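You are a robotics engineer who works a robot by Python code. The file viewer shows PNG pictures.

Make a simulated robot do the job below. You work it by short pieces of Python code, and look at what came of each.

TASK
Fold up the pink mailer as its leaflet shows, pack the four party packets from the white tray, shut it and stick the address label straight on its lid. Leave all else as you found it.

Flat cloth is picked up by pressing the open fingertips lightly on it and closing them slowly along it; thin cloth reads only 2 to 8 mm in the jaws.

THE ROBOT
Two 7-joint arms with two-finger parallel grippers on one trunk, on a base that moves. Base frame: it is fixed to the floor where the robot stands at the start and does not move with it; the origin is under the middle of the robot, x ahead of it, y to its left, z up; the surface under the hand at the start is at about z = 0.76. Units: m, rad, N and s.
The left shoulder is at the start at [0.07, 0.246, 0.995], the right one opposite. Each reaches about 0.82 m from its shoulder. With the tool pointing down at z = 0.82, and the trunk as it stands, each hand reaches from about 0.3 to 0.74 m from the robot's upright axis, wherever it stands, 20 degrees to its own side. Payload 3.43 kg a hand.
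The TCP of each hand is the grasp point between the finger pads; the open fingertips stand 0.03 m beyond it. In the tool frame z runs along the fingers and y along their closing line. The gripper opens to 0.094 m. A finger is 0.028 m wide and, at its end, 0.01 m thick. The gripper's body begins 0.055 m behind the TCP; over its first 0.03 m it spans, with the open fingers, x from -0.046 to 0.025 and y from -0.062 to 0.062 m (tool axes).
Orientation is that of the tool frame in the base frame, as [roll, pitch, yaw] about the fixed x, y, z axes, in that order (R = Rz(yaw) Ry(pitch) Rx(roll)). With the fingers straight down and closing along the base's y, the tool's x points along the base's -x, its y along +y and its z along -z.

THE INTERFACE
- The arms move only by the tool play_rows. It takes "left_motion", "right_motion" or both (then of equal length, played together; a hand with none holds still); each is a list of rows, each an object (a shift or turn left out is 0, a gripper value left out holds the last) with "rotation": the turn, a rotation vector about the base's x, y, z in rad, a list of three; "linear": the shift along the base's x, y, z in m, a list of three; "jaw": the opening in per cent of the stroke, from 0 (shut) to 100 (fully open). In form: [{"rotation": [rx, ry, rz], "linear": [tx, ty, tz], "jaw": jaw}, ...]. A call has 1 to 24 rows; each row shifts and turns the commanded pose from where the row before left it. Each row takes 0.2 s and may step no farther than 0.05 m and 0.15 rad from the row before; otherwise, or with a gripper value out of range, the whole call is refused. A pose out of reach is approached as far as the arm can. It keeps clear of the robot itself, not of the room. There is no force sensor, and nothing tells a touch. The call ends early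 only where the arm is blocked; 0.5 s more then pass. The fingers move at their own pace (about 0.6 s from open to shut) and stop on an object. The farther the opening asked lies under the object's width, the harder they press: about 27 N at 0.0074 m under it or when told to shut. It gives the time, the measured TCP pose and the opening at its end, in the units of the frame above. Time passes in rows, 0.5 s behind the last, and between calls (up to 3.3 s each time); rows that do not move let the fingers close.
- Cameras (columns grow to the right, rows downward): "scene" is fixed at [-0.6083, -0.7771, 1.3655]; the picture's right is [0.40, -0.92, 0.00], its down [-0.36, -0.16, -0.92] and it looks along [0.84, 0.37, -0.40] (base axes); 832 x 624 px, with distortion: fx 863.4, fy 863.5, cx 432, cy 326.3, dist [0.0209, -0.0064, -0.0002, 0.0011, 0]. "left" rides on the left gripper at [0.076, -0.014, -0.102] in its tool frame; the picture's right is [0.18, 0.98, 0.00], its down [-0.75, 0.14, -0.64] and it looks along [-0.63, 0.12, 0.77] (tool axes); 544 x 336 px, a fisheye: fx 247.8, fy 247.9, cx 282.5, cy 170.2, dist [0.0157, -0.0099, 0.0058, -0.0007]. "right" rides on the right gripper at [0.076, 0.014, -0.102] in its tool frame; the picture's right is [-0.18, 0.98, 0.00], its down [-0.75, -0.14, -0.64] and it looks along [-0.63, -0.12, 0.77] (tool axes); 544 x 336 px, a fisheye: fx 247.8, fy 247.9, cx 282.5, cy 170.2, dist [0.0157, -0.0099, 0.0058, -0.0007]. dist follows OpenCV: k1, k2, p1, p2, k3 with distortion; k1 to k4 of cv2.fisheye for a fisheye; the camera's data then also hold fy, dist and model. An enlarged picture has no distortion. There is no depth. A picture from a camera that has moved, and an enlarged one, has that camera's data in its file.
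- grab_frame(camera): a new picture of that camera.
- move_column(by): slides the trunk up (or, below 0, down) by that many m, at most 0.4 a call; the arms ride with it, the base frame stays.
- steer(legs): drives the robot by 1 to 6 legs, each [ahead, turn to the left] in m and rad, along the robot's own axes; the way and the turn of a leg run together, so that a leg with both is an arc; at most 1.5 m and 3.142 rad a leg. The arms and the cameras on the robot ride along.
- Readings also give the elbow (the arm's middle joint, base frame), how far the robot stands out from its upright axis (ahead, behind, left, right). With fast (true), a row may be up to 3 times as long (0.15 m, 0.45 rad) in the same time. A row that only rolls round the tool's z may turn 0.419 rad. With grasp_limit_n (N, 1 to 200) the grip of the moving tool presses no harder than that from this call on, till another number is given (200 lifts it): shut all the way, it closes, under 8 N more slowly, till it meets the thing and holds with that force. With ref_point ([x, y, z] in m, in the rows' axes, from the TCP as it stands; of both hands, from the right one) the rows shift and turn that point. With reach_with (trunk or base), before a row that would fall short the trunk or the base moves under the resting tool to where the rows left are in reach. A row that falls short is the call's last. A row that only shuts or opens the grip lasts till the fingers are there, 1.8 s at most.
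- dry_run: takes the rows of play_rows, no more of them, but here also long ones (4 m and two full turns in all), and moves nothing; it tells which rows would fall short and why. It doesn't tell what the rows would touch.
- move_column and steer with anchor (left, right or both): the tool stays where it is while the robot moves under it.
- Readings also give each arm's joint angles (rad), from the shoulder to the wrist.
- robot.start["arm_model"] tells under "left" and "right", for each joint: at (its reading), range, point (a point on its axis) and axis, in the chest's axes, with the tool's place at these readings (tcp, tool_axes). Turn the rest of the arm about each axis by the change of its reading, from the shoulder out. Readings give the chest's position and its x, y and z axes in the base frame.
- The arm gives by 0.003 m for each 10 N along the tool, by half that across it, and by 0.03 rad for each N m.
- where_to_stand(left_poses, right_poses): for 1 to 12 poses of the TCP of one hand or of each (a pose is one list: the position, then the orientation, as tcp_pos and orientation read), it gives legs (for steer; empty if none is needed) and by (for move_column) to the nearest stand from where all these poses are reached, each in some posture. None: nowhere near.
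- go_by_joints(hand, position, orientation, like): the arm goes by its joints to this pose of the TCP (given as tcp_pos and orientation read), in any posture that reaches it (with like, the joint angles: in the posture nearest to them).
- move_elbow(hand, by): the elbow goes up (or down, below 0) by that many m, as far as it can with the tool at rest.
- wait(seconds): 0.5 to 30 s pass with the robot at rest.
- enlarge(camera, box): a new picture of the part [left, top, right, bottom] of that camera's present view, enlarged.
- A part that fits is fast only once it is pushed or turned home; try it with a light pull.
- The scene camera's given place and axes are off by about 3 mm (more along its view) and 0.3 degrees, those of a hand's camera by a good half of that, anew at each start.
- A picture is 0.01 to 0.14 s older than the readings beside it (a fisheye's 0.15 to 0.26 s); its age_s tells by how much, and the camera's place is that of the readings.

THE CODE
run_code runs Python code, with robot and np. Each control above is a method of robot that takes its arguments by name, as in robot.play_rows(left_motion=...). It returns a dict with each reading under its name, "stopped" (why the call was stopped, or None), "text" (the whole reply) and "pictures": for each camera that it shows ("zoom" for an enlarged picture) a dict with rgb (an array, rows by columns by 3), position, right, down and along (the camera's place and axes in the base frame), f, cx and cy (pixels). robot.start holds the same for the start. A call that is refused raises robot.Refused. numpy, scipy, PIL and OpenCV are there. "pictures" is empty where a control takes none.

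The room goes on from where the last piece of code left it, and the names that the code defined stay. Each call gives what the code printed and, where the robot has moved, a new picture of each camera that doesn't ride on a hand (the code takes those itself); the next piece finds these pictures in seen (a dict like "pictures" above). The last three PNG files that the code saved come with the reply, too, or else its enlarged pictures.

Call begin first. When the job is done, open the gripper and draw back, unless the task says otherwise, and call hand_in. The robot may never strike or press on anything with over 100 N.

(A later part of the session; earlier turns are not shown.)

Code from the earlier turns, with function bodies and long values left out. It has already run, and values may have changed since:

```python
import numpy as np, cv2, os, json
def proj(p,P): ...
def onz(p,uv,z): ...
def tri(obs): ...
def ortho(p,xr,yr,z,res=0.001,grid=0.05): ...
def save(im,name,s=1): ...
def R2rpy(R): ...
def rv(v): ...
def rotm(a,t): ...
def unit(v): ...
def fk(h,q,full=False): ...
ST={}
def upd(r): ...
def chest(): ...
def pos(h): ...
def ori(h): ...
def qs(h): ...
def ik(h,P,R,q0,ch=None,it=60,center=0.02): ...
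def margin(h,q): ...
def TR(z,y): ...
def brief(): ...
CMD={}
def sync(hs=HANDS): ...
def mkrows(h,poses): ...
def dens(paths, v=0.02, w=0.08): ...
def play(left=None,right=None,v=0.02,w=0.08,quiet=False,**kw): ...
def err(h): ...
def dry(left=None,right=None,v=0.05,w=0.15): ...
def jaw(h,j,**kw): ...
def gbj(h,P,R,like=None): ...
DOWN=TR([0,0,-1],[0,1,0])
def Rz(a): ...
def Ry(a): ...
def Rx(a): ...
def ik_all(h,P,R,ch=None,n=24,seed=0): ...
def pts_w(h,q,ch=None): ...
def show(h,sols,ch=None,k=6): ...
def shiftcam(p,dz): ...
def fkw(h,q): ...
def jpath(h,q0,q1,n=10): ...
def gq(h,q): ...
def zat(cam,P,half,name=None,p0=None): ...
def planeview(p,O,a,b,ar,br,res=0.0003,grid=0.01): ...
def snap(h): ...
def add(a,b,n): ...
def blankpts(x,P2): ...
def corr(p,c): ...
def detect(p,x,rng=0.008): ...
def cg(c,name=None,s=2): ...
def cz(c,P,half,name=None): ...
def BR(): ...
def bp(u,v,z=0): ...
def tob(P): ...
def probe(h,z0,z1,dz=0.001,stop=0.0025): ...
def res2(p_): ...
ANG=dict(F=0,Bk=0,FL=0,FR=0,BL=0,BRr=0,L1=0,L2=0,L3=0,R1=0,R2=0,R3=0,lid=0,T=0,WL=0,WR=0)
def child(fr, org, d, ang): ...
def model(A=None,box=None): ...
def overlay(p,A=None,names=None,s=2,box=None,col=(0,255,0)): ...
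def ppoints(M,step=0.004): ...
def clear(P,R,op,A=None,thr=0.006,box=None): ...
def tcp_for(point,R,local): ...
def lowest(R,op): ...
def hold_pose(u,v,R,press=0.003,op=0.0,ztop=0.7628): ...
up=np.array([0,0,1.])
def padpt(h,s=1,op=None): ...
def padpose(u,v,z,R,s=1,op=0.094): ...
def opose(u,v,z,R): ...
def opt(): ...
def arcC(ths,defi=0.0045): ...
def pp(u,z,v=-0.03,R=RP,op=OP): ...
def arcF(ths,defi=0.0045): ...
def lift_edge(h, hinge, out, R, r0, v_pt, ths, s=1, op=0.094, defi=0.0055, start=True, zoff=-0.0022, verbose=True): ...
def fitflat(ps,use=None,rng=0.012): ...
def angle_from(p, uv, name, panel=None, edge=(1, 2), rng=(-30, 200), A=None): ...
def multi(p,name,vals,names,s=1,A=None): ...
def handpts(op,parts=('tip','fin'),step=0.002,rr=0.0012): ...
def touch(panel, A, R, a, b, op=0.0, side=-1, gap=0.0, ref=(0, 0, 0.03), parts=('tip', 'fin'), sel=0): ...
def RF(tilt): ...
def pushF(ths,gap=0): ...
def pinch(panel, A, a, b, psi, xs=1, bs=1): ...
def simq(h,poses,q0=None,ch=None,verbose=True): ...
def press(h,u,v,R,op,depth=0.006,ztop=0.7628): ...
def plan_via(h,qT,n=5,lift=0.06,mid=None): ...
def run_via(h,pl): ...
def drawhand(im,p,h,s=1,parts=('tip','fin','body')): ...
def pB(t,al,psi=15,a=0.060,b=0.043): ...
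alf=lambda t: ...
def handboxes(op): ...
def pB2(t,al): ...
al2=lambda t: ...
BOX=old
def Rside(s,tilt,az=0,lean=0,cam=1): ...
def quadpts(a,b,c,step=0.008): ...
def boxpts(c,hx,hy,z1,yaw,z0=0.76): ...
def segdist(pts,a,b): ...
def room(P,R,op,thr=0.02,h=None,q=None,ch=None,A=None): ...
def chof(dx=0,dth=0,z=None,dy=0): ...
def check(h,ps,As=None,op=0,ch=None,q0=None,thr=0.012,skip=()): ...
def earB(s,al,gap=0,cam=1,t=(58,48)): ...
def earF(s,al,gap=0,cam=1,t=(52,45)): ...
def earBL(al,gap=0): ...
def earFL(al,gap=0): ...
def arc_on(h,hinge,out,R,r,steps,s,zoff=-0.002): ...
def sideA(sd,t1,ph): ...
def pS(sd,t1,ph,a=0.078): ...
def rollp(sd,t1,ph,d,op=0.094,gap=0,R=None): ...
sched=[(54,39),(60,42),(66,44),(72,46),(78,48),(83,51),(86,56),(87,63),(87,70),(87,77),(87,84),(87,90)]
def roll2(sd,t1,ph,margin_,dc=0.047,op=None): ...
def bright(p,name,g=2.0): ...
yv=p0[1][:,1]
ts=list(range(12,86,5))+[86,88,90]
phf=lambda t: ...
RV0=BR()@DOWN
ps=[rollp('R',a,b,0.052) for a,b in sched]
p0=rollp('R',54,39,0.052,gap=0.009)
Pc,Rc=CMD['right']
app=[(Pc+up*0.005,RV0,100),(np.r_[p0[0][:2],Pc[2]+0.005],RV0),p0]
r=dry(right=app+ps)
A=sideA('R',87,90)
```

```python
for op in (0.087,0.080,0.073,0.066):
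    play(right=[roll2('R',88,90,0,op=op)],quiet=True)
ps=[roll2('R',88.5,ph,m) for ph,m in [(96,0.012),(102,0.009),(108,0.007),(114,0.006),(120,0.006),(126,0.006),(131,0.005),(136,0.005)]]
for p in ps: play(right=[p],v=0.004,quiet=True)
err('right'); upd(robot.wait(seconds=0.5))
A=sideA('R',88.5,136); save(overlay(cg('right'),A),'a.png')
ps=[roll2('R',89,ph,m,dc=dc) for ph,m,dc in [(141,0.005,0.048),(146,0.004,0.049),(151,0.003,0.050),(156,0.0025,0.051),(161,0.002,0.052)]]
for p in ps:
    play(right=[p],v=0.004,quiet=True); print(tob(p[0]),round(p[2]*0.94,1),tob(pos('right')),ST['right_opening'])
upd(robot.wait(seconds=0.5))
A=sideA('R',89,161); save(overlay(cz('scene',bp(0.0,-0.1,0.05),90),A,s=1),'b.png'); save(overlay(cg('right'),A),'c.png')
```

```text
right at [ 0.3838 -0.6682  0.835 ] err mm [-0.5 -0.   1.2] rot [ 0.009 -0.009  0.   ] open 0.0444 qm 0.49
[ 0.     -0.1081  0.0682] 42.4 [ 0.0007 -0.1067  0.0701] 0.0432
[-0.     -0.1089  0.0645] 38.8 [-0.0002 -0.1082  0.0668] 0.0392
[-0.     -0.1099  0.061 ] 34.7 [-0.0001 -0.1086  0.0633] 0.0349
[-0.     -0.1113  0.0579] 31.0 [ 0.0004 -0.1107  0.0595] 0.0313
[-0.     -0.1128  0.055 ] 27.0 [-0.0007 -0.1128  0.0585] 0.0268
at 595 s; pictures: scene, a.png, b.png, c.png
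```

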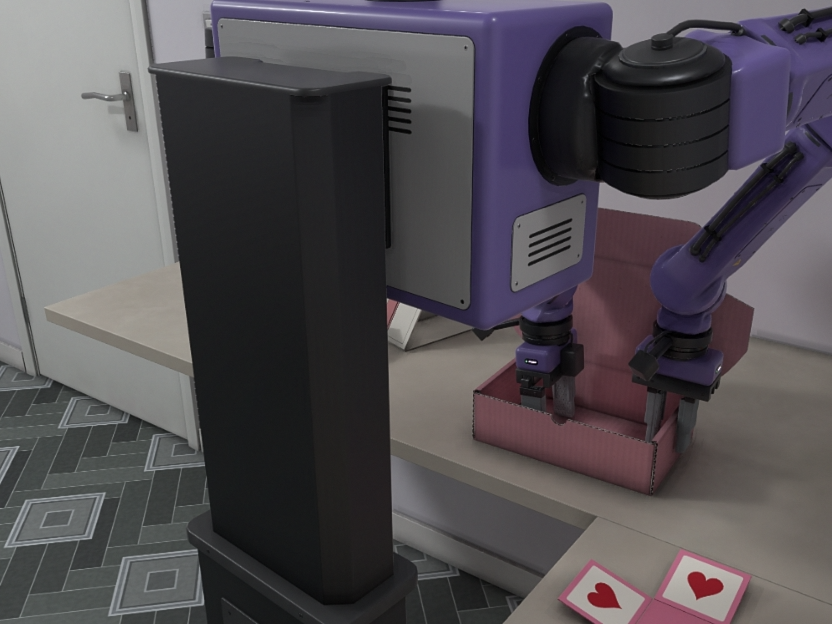

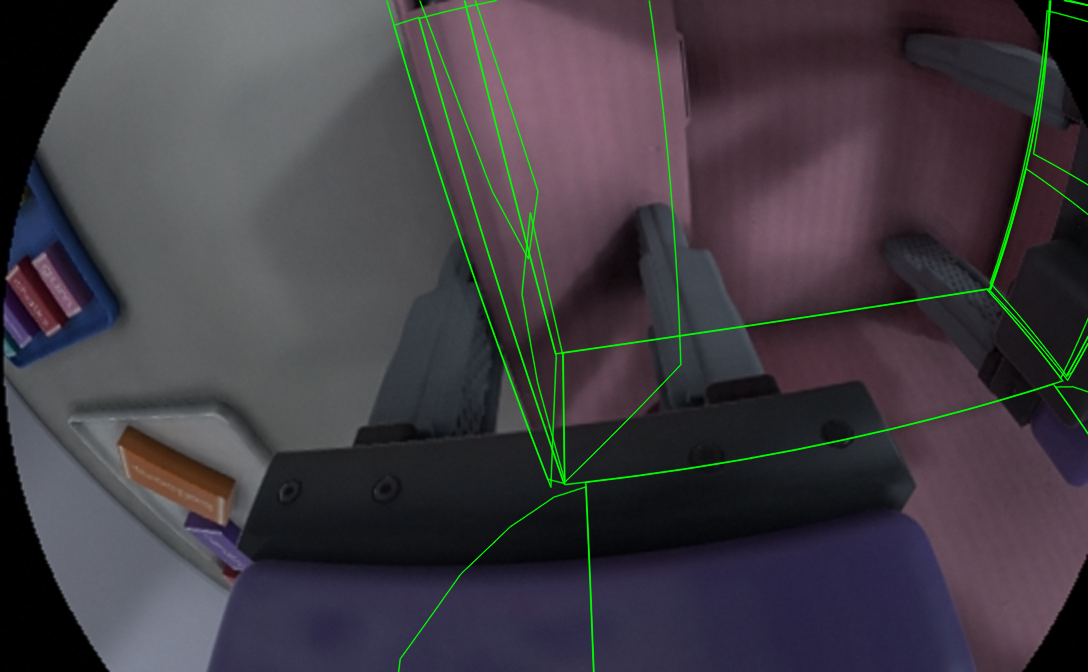

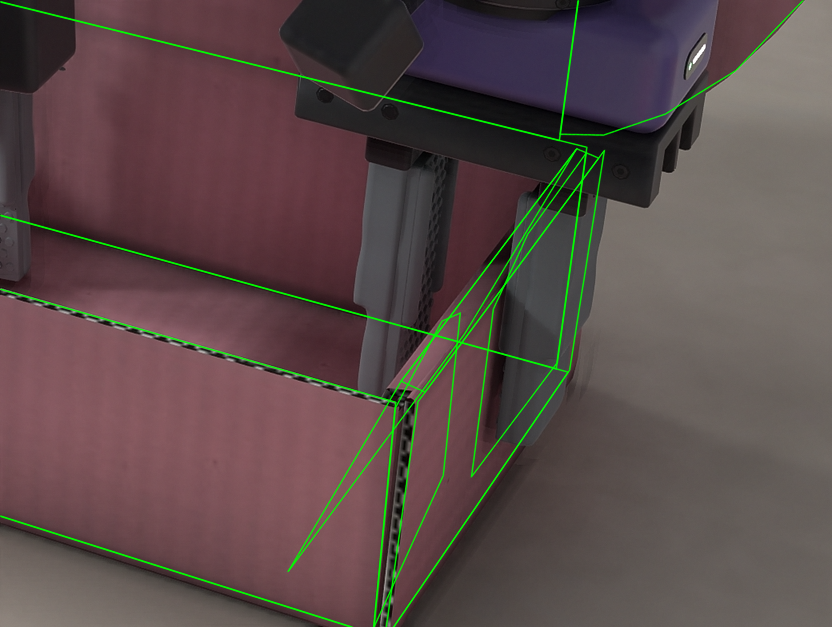

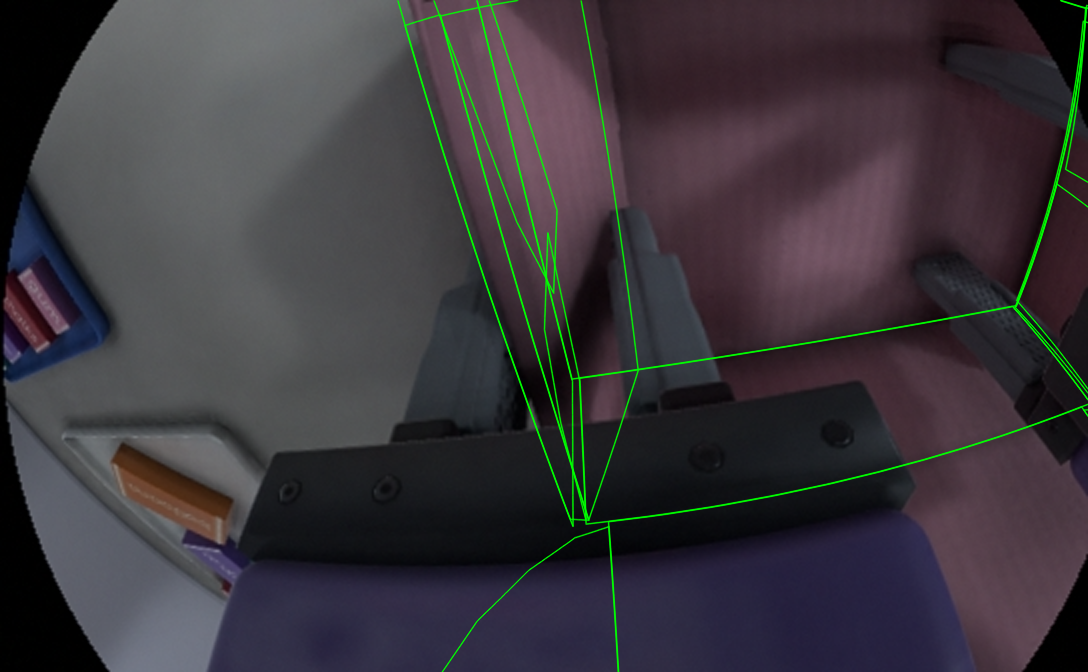

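```python
import inspect
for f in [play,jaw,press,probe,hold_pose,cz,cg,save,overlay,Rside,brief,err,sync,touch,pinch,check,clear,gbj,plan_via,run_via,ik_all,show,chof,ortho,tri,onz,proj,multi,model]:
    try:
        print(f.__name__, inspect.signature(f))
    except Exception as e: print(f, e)
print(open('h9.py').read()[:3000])
print(brief())
print({k:(tob(v[0]).round(4) if isinstance(v,(list,tuple)) else v) for k,v in CMD.items()})
p=cg('scene'); save(p['rgb'],'a.png',1)
p=cg('right'); save(p['rgb'],'b.png',2)
```

```text
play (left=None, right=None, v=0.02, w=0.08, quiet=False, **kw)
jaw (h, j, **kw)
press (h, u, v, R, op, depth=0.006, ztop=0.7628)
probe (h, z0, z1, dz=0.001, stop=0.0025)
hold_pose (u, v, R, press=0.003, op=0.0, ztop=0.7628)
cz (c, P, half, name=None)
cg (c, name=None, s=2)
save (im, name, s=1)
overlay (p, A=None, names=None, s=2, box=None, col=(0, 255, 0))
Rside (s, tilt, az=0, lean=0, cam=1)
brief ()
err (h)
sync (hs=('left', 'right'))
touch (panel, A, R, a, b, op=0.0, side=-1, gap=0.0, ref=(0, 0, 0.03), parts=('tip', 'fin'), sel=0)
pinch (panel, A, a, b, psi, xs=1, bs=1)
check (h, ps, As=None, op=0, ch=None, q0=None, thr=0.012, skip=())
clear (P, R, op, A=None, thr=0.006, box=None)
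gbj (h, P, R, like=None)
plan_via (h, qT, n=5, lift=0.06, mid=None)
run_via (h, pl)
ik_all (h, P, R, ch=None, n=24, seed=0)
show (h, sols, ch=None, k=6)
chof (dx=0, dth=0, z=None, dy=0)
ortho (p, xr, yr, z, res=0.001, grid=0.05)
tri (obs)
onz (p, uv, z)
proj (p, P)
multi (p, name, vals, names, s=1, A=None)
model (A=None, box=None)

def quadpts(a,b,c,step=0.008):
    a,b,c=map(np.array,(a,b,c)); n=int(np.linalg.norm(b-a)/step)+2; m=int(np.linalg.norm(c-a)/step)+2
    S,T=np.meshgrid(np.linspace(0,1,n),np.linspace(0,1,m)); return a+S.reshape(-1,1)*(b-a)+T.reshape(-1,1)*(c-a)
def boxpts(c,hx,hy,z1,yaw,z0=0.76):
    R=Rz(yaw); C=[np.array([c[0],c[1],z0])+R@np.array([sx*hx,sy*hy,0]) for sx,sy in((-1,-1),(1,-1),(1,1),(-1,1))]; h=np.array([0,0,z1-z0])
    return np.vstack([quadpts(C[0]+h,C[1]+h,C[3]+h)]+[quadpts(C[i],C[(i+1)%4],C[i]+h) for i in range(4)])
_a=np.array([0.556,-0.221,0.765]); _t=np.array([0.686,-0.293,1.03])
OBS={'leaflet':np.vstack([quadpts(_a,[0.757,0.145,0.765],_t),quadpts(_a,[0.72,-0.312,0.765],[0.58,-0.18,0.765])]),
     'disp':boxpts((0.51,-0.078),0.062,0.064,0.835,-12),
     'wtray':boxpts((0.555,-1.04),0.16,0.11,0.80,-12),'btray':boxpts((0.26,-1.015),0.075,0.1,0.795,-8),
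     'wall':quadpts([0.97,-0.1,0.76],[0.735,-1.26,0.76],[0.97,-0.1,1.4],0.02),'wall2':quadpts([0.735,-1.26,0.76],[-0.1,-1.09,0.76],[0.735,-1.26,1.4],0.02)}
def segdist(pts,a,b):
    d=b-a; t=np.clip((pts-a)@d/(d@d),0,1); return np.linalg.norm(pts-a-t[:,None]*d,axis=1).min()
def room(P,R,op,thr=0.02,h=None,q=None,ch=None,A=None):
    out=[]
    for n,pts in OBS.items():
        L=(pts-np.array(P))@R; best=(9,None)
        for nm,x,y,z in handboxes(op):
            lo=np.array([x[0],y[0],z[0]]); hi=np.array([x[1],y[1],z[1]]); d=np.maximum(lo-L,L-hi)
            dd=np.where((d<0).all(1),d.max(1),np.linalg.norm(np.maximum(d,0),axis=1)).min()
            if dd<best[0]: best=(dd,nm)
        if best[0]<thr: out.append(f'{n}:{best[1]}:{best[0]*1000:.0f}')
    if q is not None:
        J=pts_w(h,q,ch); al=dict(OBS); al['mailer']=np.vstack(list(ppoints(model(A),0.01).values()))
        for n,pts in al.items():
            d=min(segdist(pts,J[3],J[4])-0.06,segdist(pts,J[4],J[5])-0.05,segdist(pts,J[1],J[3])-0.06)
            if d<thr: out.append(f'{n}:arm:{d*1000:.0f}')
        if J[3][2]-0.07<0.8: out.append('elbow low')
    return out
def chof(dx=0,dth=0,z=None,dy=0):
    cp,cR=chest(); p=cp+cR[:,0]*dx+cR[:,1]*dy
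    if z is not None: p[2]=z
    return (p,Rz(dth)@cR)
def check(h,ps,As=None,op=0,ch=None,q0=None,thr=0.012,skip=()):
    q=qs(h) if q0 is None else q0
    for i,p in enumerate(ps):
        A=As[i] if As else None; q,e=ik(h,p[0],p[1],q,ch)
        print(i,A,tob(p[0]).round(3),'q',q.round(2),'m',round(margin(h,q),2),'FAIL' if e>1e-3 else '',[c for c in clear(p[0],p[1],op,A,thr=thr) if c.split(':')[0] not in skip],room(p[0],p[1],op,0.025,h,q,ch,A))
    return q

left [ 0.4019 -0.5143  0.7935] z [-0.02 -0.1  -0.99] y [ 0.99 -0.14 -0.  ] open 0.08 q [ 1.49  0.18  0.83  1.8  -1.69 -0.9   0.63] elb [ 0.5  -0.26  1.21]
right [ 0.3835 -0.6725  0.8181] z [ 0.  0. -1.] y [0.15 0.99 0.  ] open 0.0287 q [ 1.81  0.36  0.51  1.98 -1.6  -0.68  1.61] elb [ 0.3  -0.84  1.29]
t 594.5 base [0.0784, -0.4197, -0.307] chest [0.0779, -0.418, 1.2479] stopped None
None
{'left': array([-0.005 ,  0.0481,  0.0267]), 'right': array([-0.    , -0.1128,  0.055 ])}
at 595 s; pictures: a.png, b.png
```

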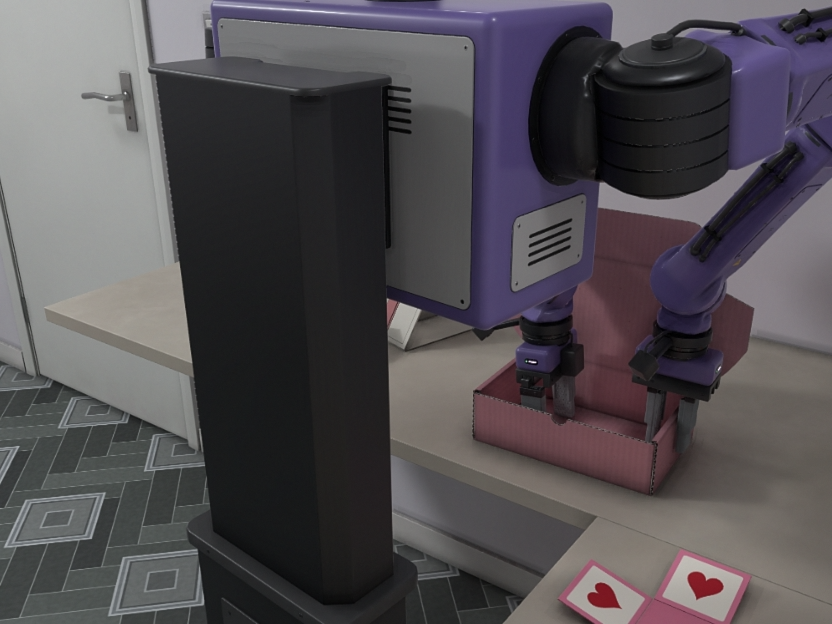

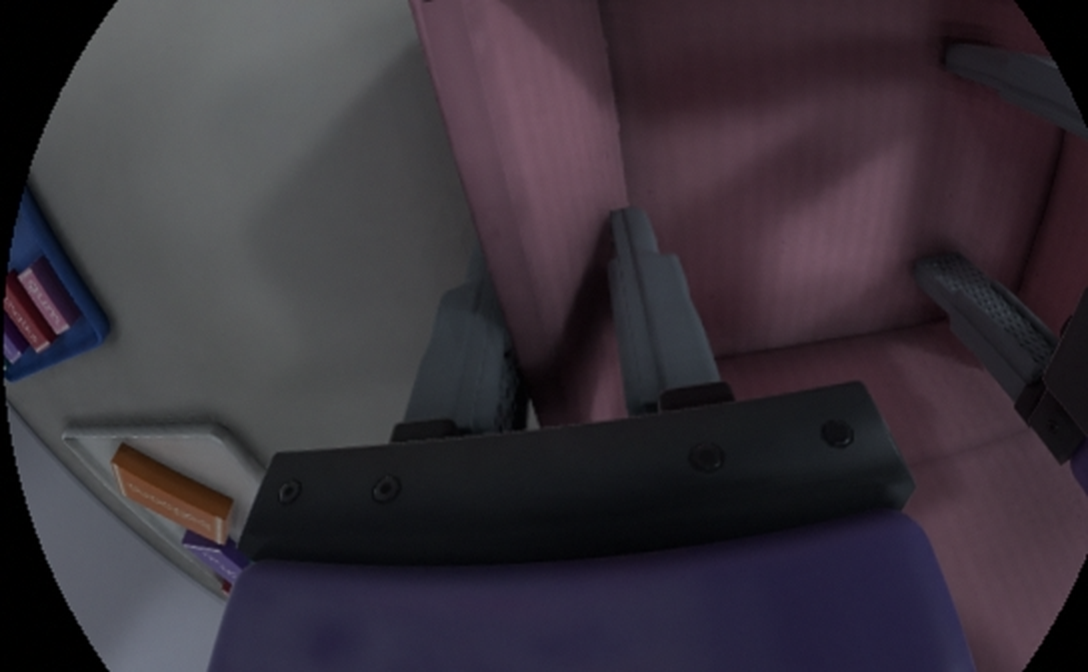

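```python
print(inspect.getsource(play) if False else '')
RV0=BR()@DOWN
for v,op,z in [(0.1148,0.023,0.057),(0.1168,0.019,0.059),(0.1185,0.015,0.060),(0.1198,0.0,0.061)]:
    play(right=[(bp(0,-v,z),RV0,op/0.094*100)],quiet=True)
    print(v,op,tob(pos('right')).round(4),ST.get('right_gripper_open',None) if isinstance(ST,dict) else None, err('left'))
    brief()
robot.wait(seconds=0.5)
p=cg('right'); bright(p,'b.png',0.6)
p=cg('left'); bright(p,'c.png',0.6)
p=cz('scene',bp(0,-0.1,0.04),90,'a.png')
```

```text
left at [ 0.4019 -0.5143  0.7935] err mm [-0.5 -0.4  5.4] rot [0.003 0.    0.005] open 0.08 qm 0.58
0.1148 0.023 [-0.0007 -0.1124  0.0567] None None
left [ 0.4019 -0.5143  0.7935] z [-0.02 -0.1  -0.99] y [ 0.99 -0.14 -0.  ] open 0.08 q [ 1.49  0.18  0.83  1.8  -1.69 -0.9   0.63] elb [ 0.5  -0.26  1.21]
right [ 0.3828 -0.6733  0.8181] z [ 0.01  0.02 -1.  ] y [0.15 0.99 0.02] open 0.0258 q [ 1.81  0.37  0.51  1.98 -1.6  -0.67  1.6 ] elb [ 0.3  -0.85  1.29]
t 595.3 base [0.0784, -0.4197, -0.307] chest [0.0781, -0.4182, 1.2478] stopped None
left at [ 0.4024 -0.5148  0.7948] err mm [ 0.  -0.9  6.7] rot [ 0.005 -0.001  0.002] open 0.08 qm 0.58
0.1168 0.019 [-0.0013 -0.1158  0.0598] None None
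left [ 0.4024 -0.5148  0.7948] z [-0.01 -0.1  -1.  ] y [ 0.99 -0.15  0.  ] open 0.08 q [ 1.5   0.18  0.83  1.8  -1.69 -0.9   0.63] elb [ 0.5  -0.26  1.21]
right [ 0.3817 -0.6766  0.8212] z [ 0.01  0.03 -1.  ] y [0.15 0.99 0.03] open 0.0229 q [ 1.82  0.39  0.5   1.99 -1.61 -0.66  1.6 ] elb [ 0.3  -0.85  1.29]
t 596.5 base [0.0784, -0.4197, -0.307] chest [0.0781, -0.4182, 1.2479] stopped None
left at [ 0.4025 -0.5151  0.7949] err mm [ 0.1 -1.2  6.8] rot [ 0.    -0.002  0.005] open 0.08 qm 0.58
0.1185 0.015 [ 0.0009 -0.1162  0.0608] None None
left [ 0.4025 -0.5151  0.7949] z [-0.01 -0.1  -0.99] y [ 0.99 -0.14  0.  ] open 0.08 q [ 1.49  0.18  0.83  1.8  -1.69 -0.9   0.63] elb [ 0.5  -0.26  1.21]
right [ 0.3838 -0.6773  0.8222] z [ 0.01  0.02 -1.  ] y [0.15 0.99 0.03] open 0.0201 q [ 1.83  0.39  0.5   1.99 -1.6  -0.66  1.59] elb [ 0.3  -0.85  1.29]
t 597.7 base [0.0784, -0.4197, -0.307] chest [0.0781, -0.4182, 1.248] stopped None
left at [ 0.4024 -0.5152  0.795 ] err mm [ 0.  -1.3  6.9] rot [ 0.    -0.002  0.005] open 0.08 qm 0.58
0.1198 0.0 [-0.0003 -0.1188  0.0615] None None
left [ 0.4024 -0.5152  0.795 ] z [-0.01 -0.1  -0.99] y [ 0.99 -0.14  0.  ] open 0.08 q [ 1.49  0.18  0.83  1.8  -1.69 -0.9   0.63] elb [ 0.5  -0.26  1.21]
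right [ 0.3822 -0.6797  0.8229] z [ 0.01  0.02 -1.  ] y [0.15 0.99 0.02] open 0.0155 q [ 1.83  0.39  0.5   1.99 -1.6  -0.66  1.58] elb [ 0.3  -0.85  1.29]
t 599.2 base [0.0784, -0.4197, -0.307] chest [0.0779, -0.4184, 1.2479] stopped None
at 600 s; pictures: scene, b.png, c.png, a.png
```

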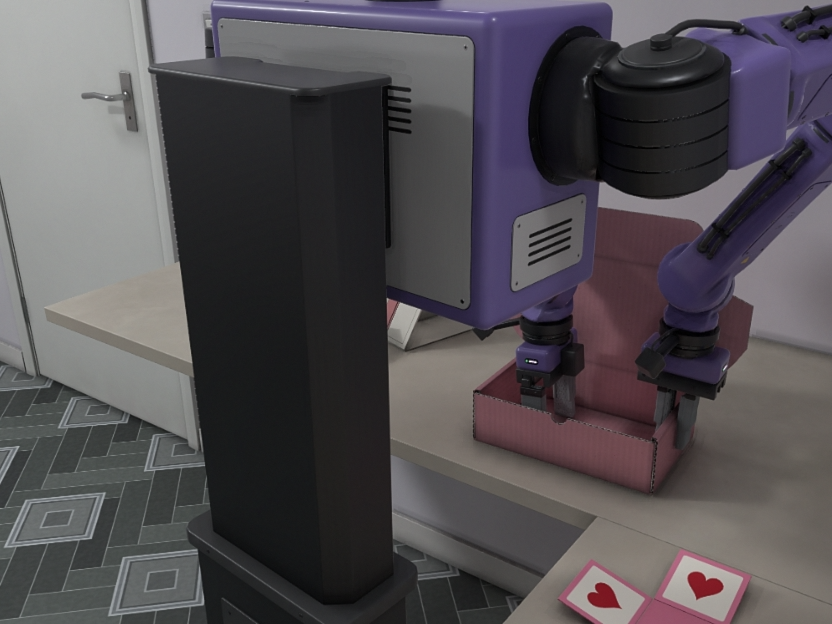

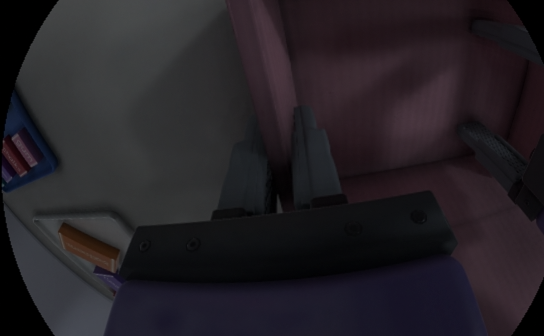

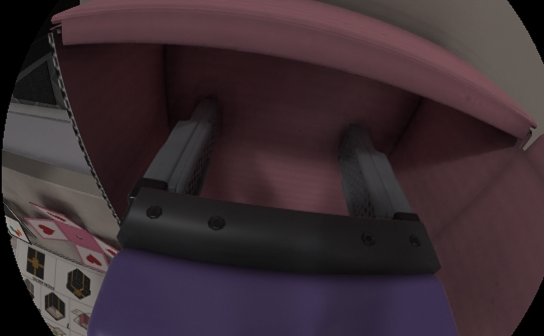

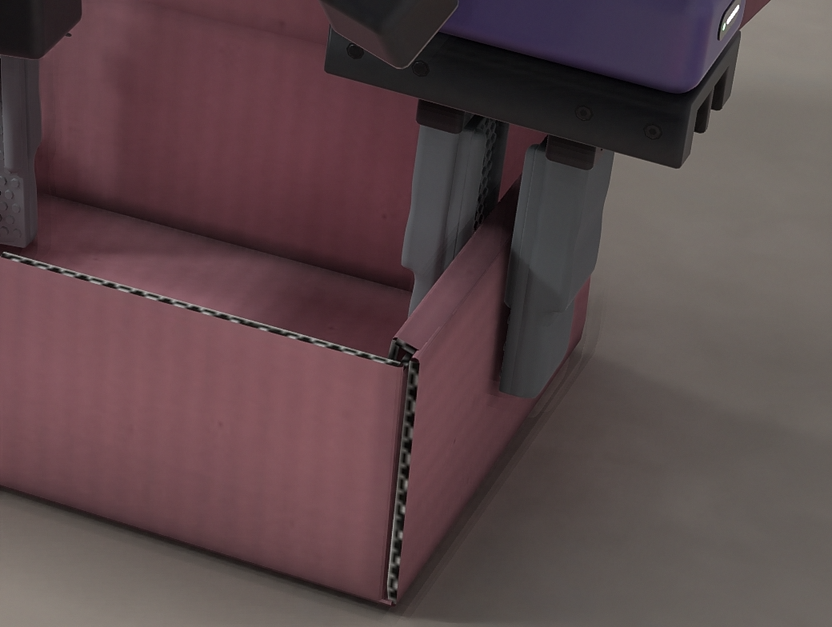

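```python
PL,RL=CMD['left'][0].copy(),CMD['left'][1].copy()
play(left=[(PL+[0,0,0.001],RL)],quiet=True)
piv=bp(0,-0.1198,0.074)
def tp(dl,z):
    Rt=BR()@Rx(-dl)@DOWN
    return (piv+Rt[:,2]*(0.074-z),Rt)
for dl in (2,4,6):
    P,Rt=tp(dl,0.060)
    play(right=[(P,Rt,0)],quiet=True)
    err('right'); err('left')
robot.wait(seconds=0.5)
p=cg('right'); save(p['rgb'],'b.png',2)
p=cz('scene',bp(0,-0.1,0.04),90,'a.png')
```

```text
right at [ 0.3821 -0.6808  0.8224] err mm [-0.2  0.4  1. ] rot [ 0.029 -0.01  -0.002] open 0.0152 qm 0.52
left at [ 0.4024 -0.5152  0.7948] err mm [ 0.  -1.3  5.7] rot [-0.001 -0.001  0.005] open 0.08 qm 0.58
right at [ 0.3816 -0.6816  0.821 ] err mm [-0.7  0.1 -0.4] rot [ 0.029 -0.009 -0.005] open 0.0146 qm 0.53
left at [ 0.4024 -0.5152  0.7947] err mm [ 0.  -1.3  5.6] rot [-0.001 -0.001  0.005] open 0.08 qm 0.58
right at [ 0.3815 -0.6823  0.8224] err mm [-0.7 -0.1  0.9] rot [ 0.031 -0.009 -0.007] open 0.0145 qm 0.53
left at [ 0.4025 -0.5152  0.7947] err mm [ 0.1 -1.3  5.6] rot [-0.002 -0.001  0.002] open 0.08 qm 0.58
at 603 s; pictures: scene, b.png, a.png
```

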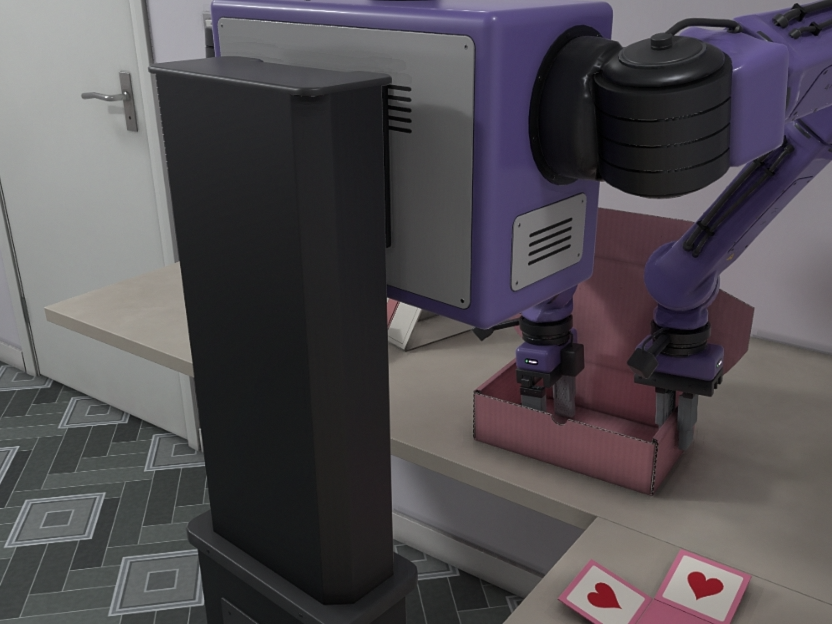

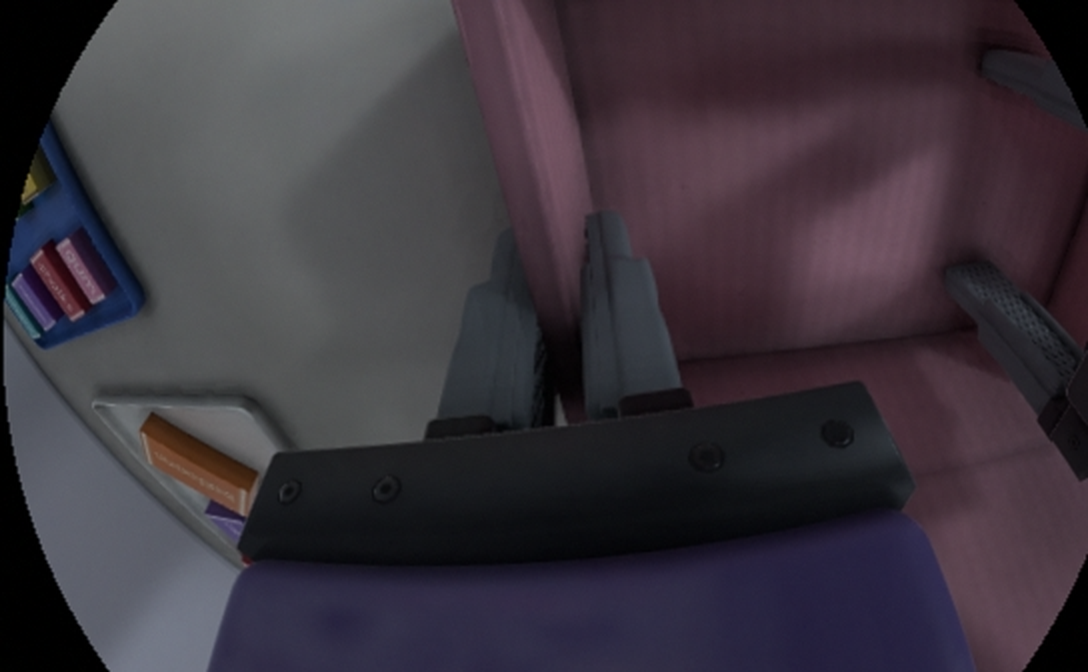

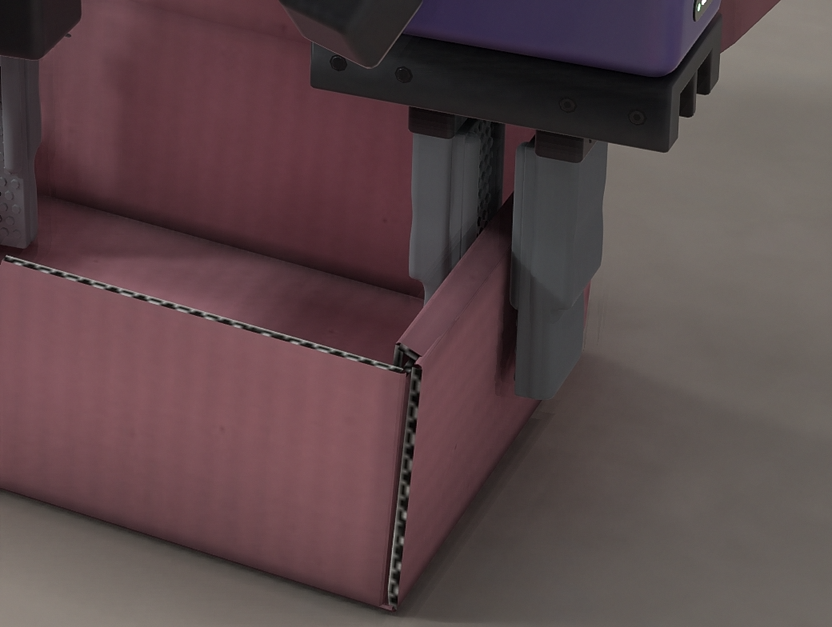

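```python
P,Rt=tp(4.5,0.060)
play(right=[(P,Rt,0)],quiet=True,grasp_limit_n=10)
robot.wait(seconds=1.0)
for z in (0.056,0.052,0.048,0.044):
    P,Rt=tp(4.5,z)
    play(right=[(P,Rt,0)],quiet=True)
    err('right'); err('left')
robot.wait(seconds=0.5)
p=cg('right'); save(p['rgb'],'b.png',2)
p=cz('scene',bp(0,-0.1,0.04),90,'a.png')
p=cz('scene',bp(-0.079,-0.12,0.06),30,'c.png')
```

```text
right at [ 0.3834 -0.6818  0.8217] err mm [1.2 0.3 4.2] rot [ 0.007 -0.008 -0.002] open 0.0144 qm 0.54
left at [ 0.4026 -0.5152  0.7945] err mm [ 0.2 -1.3  5.4] rot [-0.001 -0.     0.009] open 0.08 qm 0.58
right at [ 0.3814 -0.6823  0.8199] err mm [-0.7  0.1  6.4] rot [ 0.011 -0.009 -0.001] open 0.0146 qm 0.54
left at [ 0.4026 -0.5152  0.7945] err mm [ 0.2 -1.3  5.4] rot [-0.003 -0.     0.009] open 0.08 qm 0.58
right at [ 0.3825 -0.6817  0.8145] err mm [0.4 1.  5. ] rot [ 0.011 -0.009 -0.003] open 0.015 qm 0.55
left at [ 0.4026 -0.5152  0.7945] err mm [ 0.2 -1.3  5.4] rot [-0.003 -0.     0.009] open 0.08 qm 0.58
right at [ 0.3833 -0.6836  0.8117] err mm [ 1.3 -0.6  6.2] rot [ 0.013 -0.009 -0.003] open 0.0149 qm 0.56
left at [ 0.4026 -0.5152  0.7945] err mm [ 0.2 -1.3  5.4] rot [-0.003 -0.     0.009] open 0.08 qm 0.58
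at 608 s; pictures: scene, b.png, a.png, c.png
```

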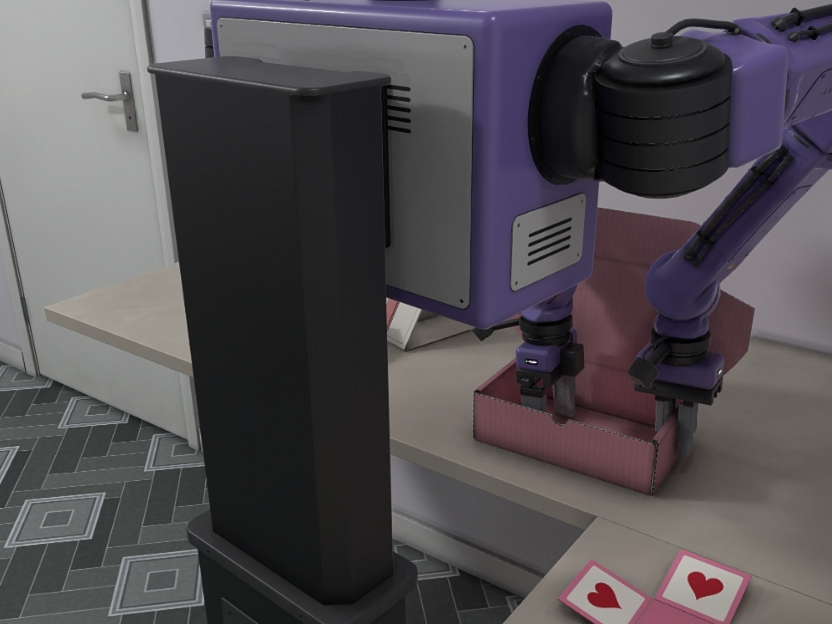

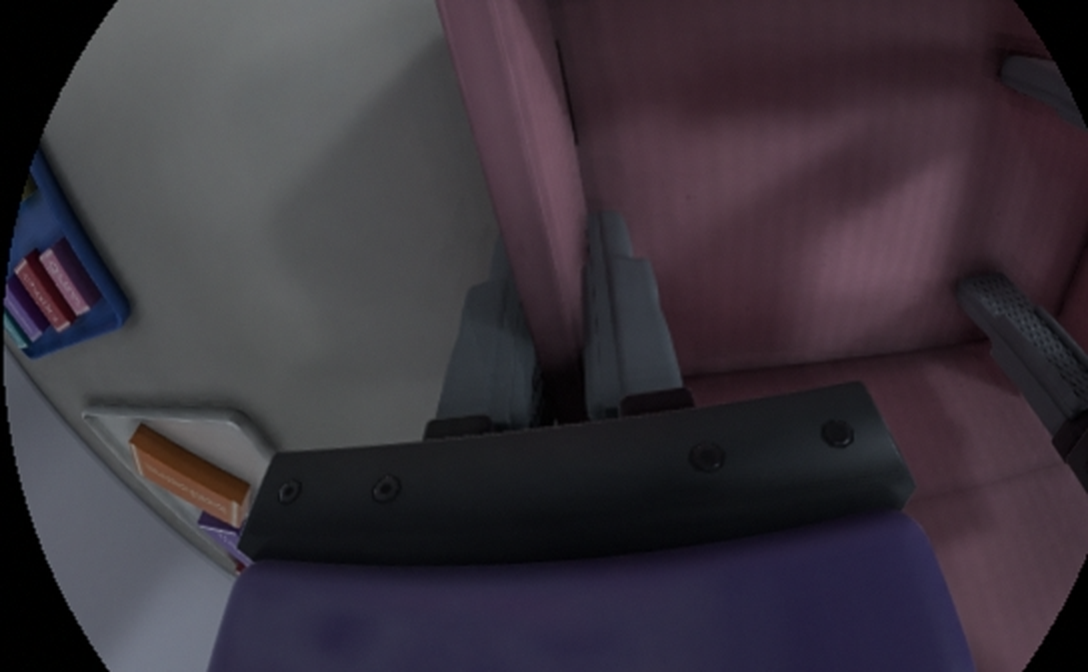

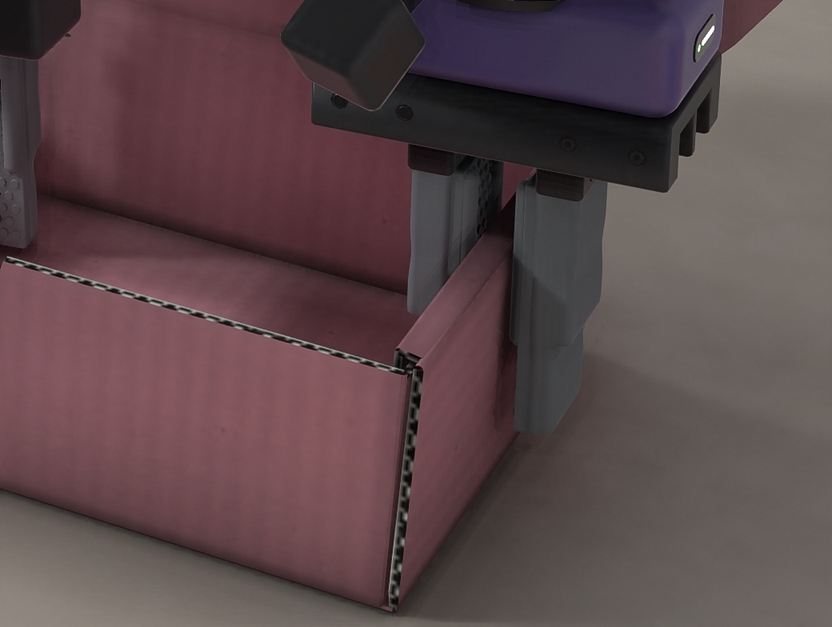

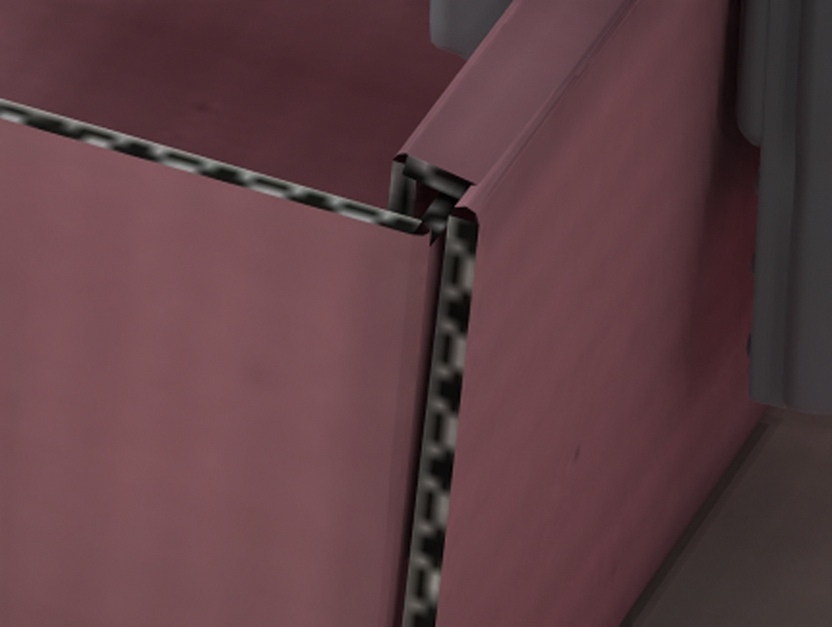

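```python
P,Rt=tp(4.5,0.049); play(right=[(P,Rt,0)],quiet=True)
P,Rt=tp(1.0,0.049); play(right=[(P,Rt,0)],quiet=True)
err('right')
play(right=[(P,Rt,20)],quiet=True,grasp_limit_n=200)
err('right')
robot.wait(seconds=0.5)
p=cg('right'); save(p['rgb'],'a.png',2)
play(right=[(P+BR()@[0,0.002,0],Rt,30)],quiet=True)
err('right')
robot.wait(seconds=0.5)
p=cg('right'); save(p['rgb'],'b.png',2)
p=cz('scene',bp(-0.079,-0.12,0.06),30,'c.png')
```

```text
right at [ 0.383  -0.6831  0.8118] err mm [ 0.7 -1.9  1.4] rot [ 0.008 -0.008 -0.002] open 0.0136 qm 0.55
right at [ 0.3817 -0.6824  0.8121] err mm [-0.6 -1.2  1.7] rot [ 0.007 -0.01  -0.002] open 0.0183 qm 0.55
right at [ 0.3823 -0.6798  0.812 ] err mm [-0.3 -0.6  1.6] rot [ 0.005 -0.003 -0.003] open 0.0286 qm 0.56
at 613 s; pictures: scene, a.png, b.png, c.png
```

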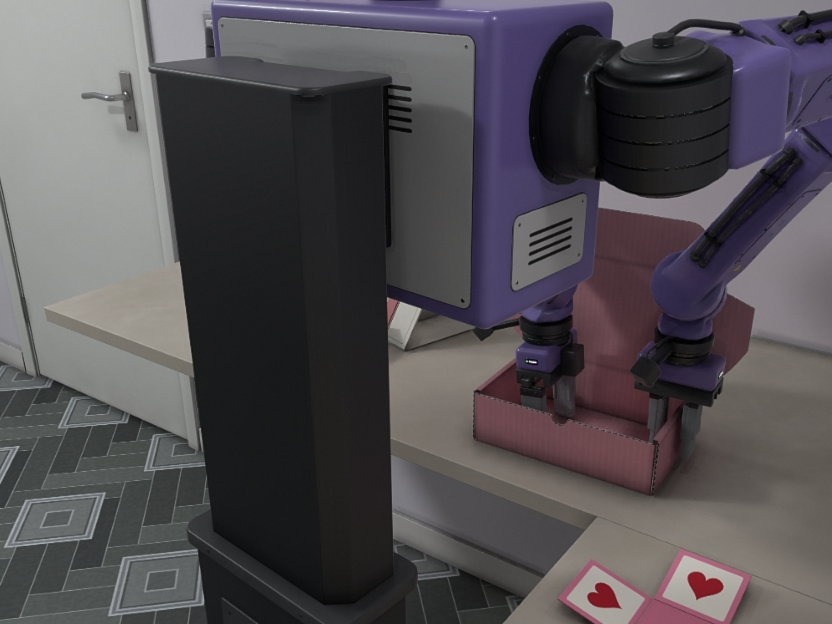

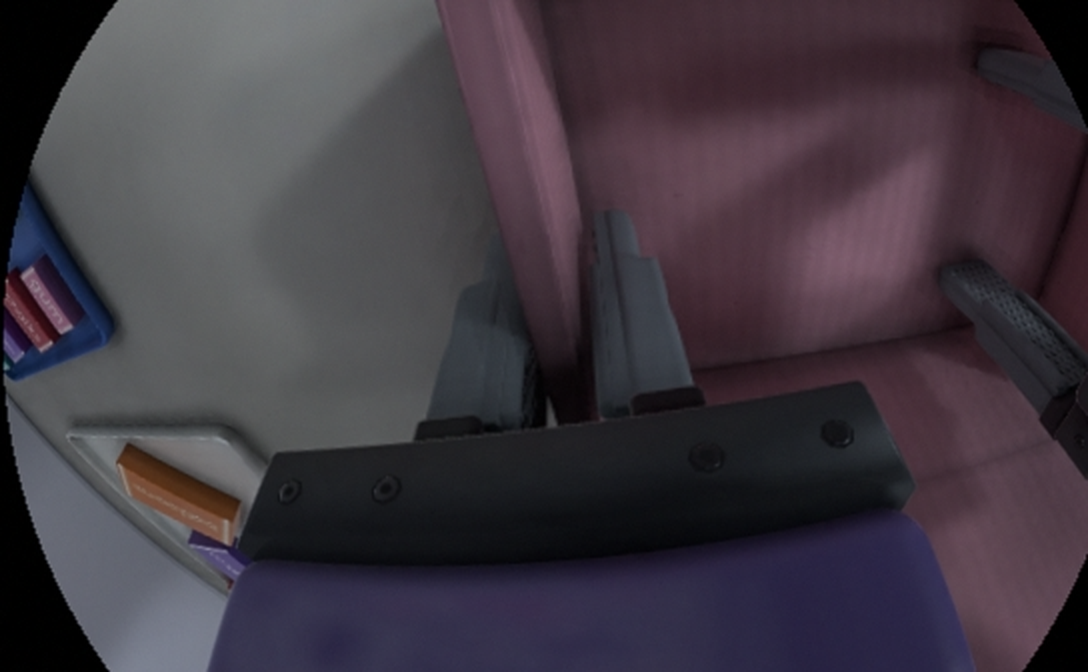

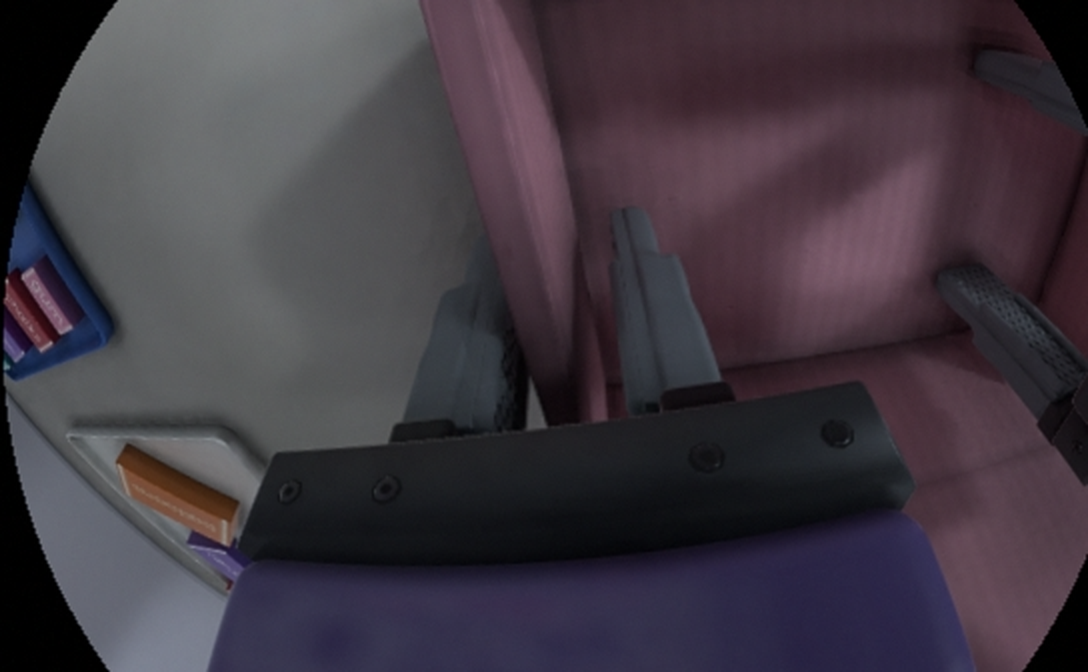

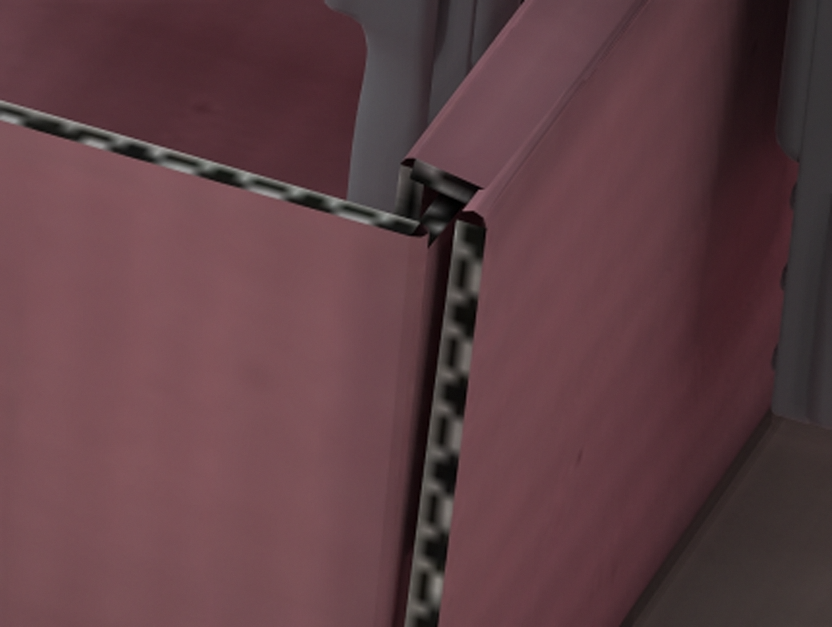

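```python
play(right=[(bp(0,-0.1175,0.049),RV0,40)],quiet=True)
play(right=[(bp(0,-0.1175,0.125),RV0,40)],quiet=True)
play(right=[(bp(0,-0.114,0.125),RV0,0)],quiet=True)
play(right=[(bp(0,-0.114,0.112),RV0,0)],quiet=True)
err('right')
probe('right',0.871,0.858,0.001,0.005)
err('right');err('left')
robot.wait(seconds=0.5)
p=cz('scene',bp(-0.079,-0.12,0.06),30,'c.png')
p=cg('right'); save(p['rgb'],'b.png',2)
```

```text
right at [ 0.3835 -0.6739  0.8759] err mm [0.2 1.1 2.5] rot [ 0.005 -0.005 -0.003] open 0.0002 qm 0.41
[(0.871, 0.8721), (0.87, 0.8712), (0.869, 0.8712), (0.868, 0.8697), (0.867, 0.868), (0.866, 0.8675), (0.865, 0.8667), (0.864, 0.8663), (0.863, 0.8656), (0.862, 0.8651), (0.861, 0.866), (0.86, 0.8658), (0.859, 0.8655)]
right at [ 0.3824 -0.674   0.8655] err mm [-0.9  1.   6.5] rot [ 0.005 -0.003 -0.004] open 0.0002 qm 0.43
left at [ 0.4025 -0.5151  0.7945] err mm [ 0.1 -1.2  5.4] rot [-0.001 -0.001  0.004] open 0.08 qm 0.58
at 623 s; pictures: scene, c.png, b.png
```

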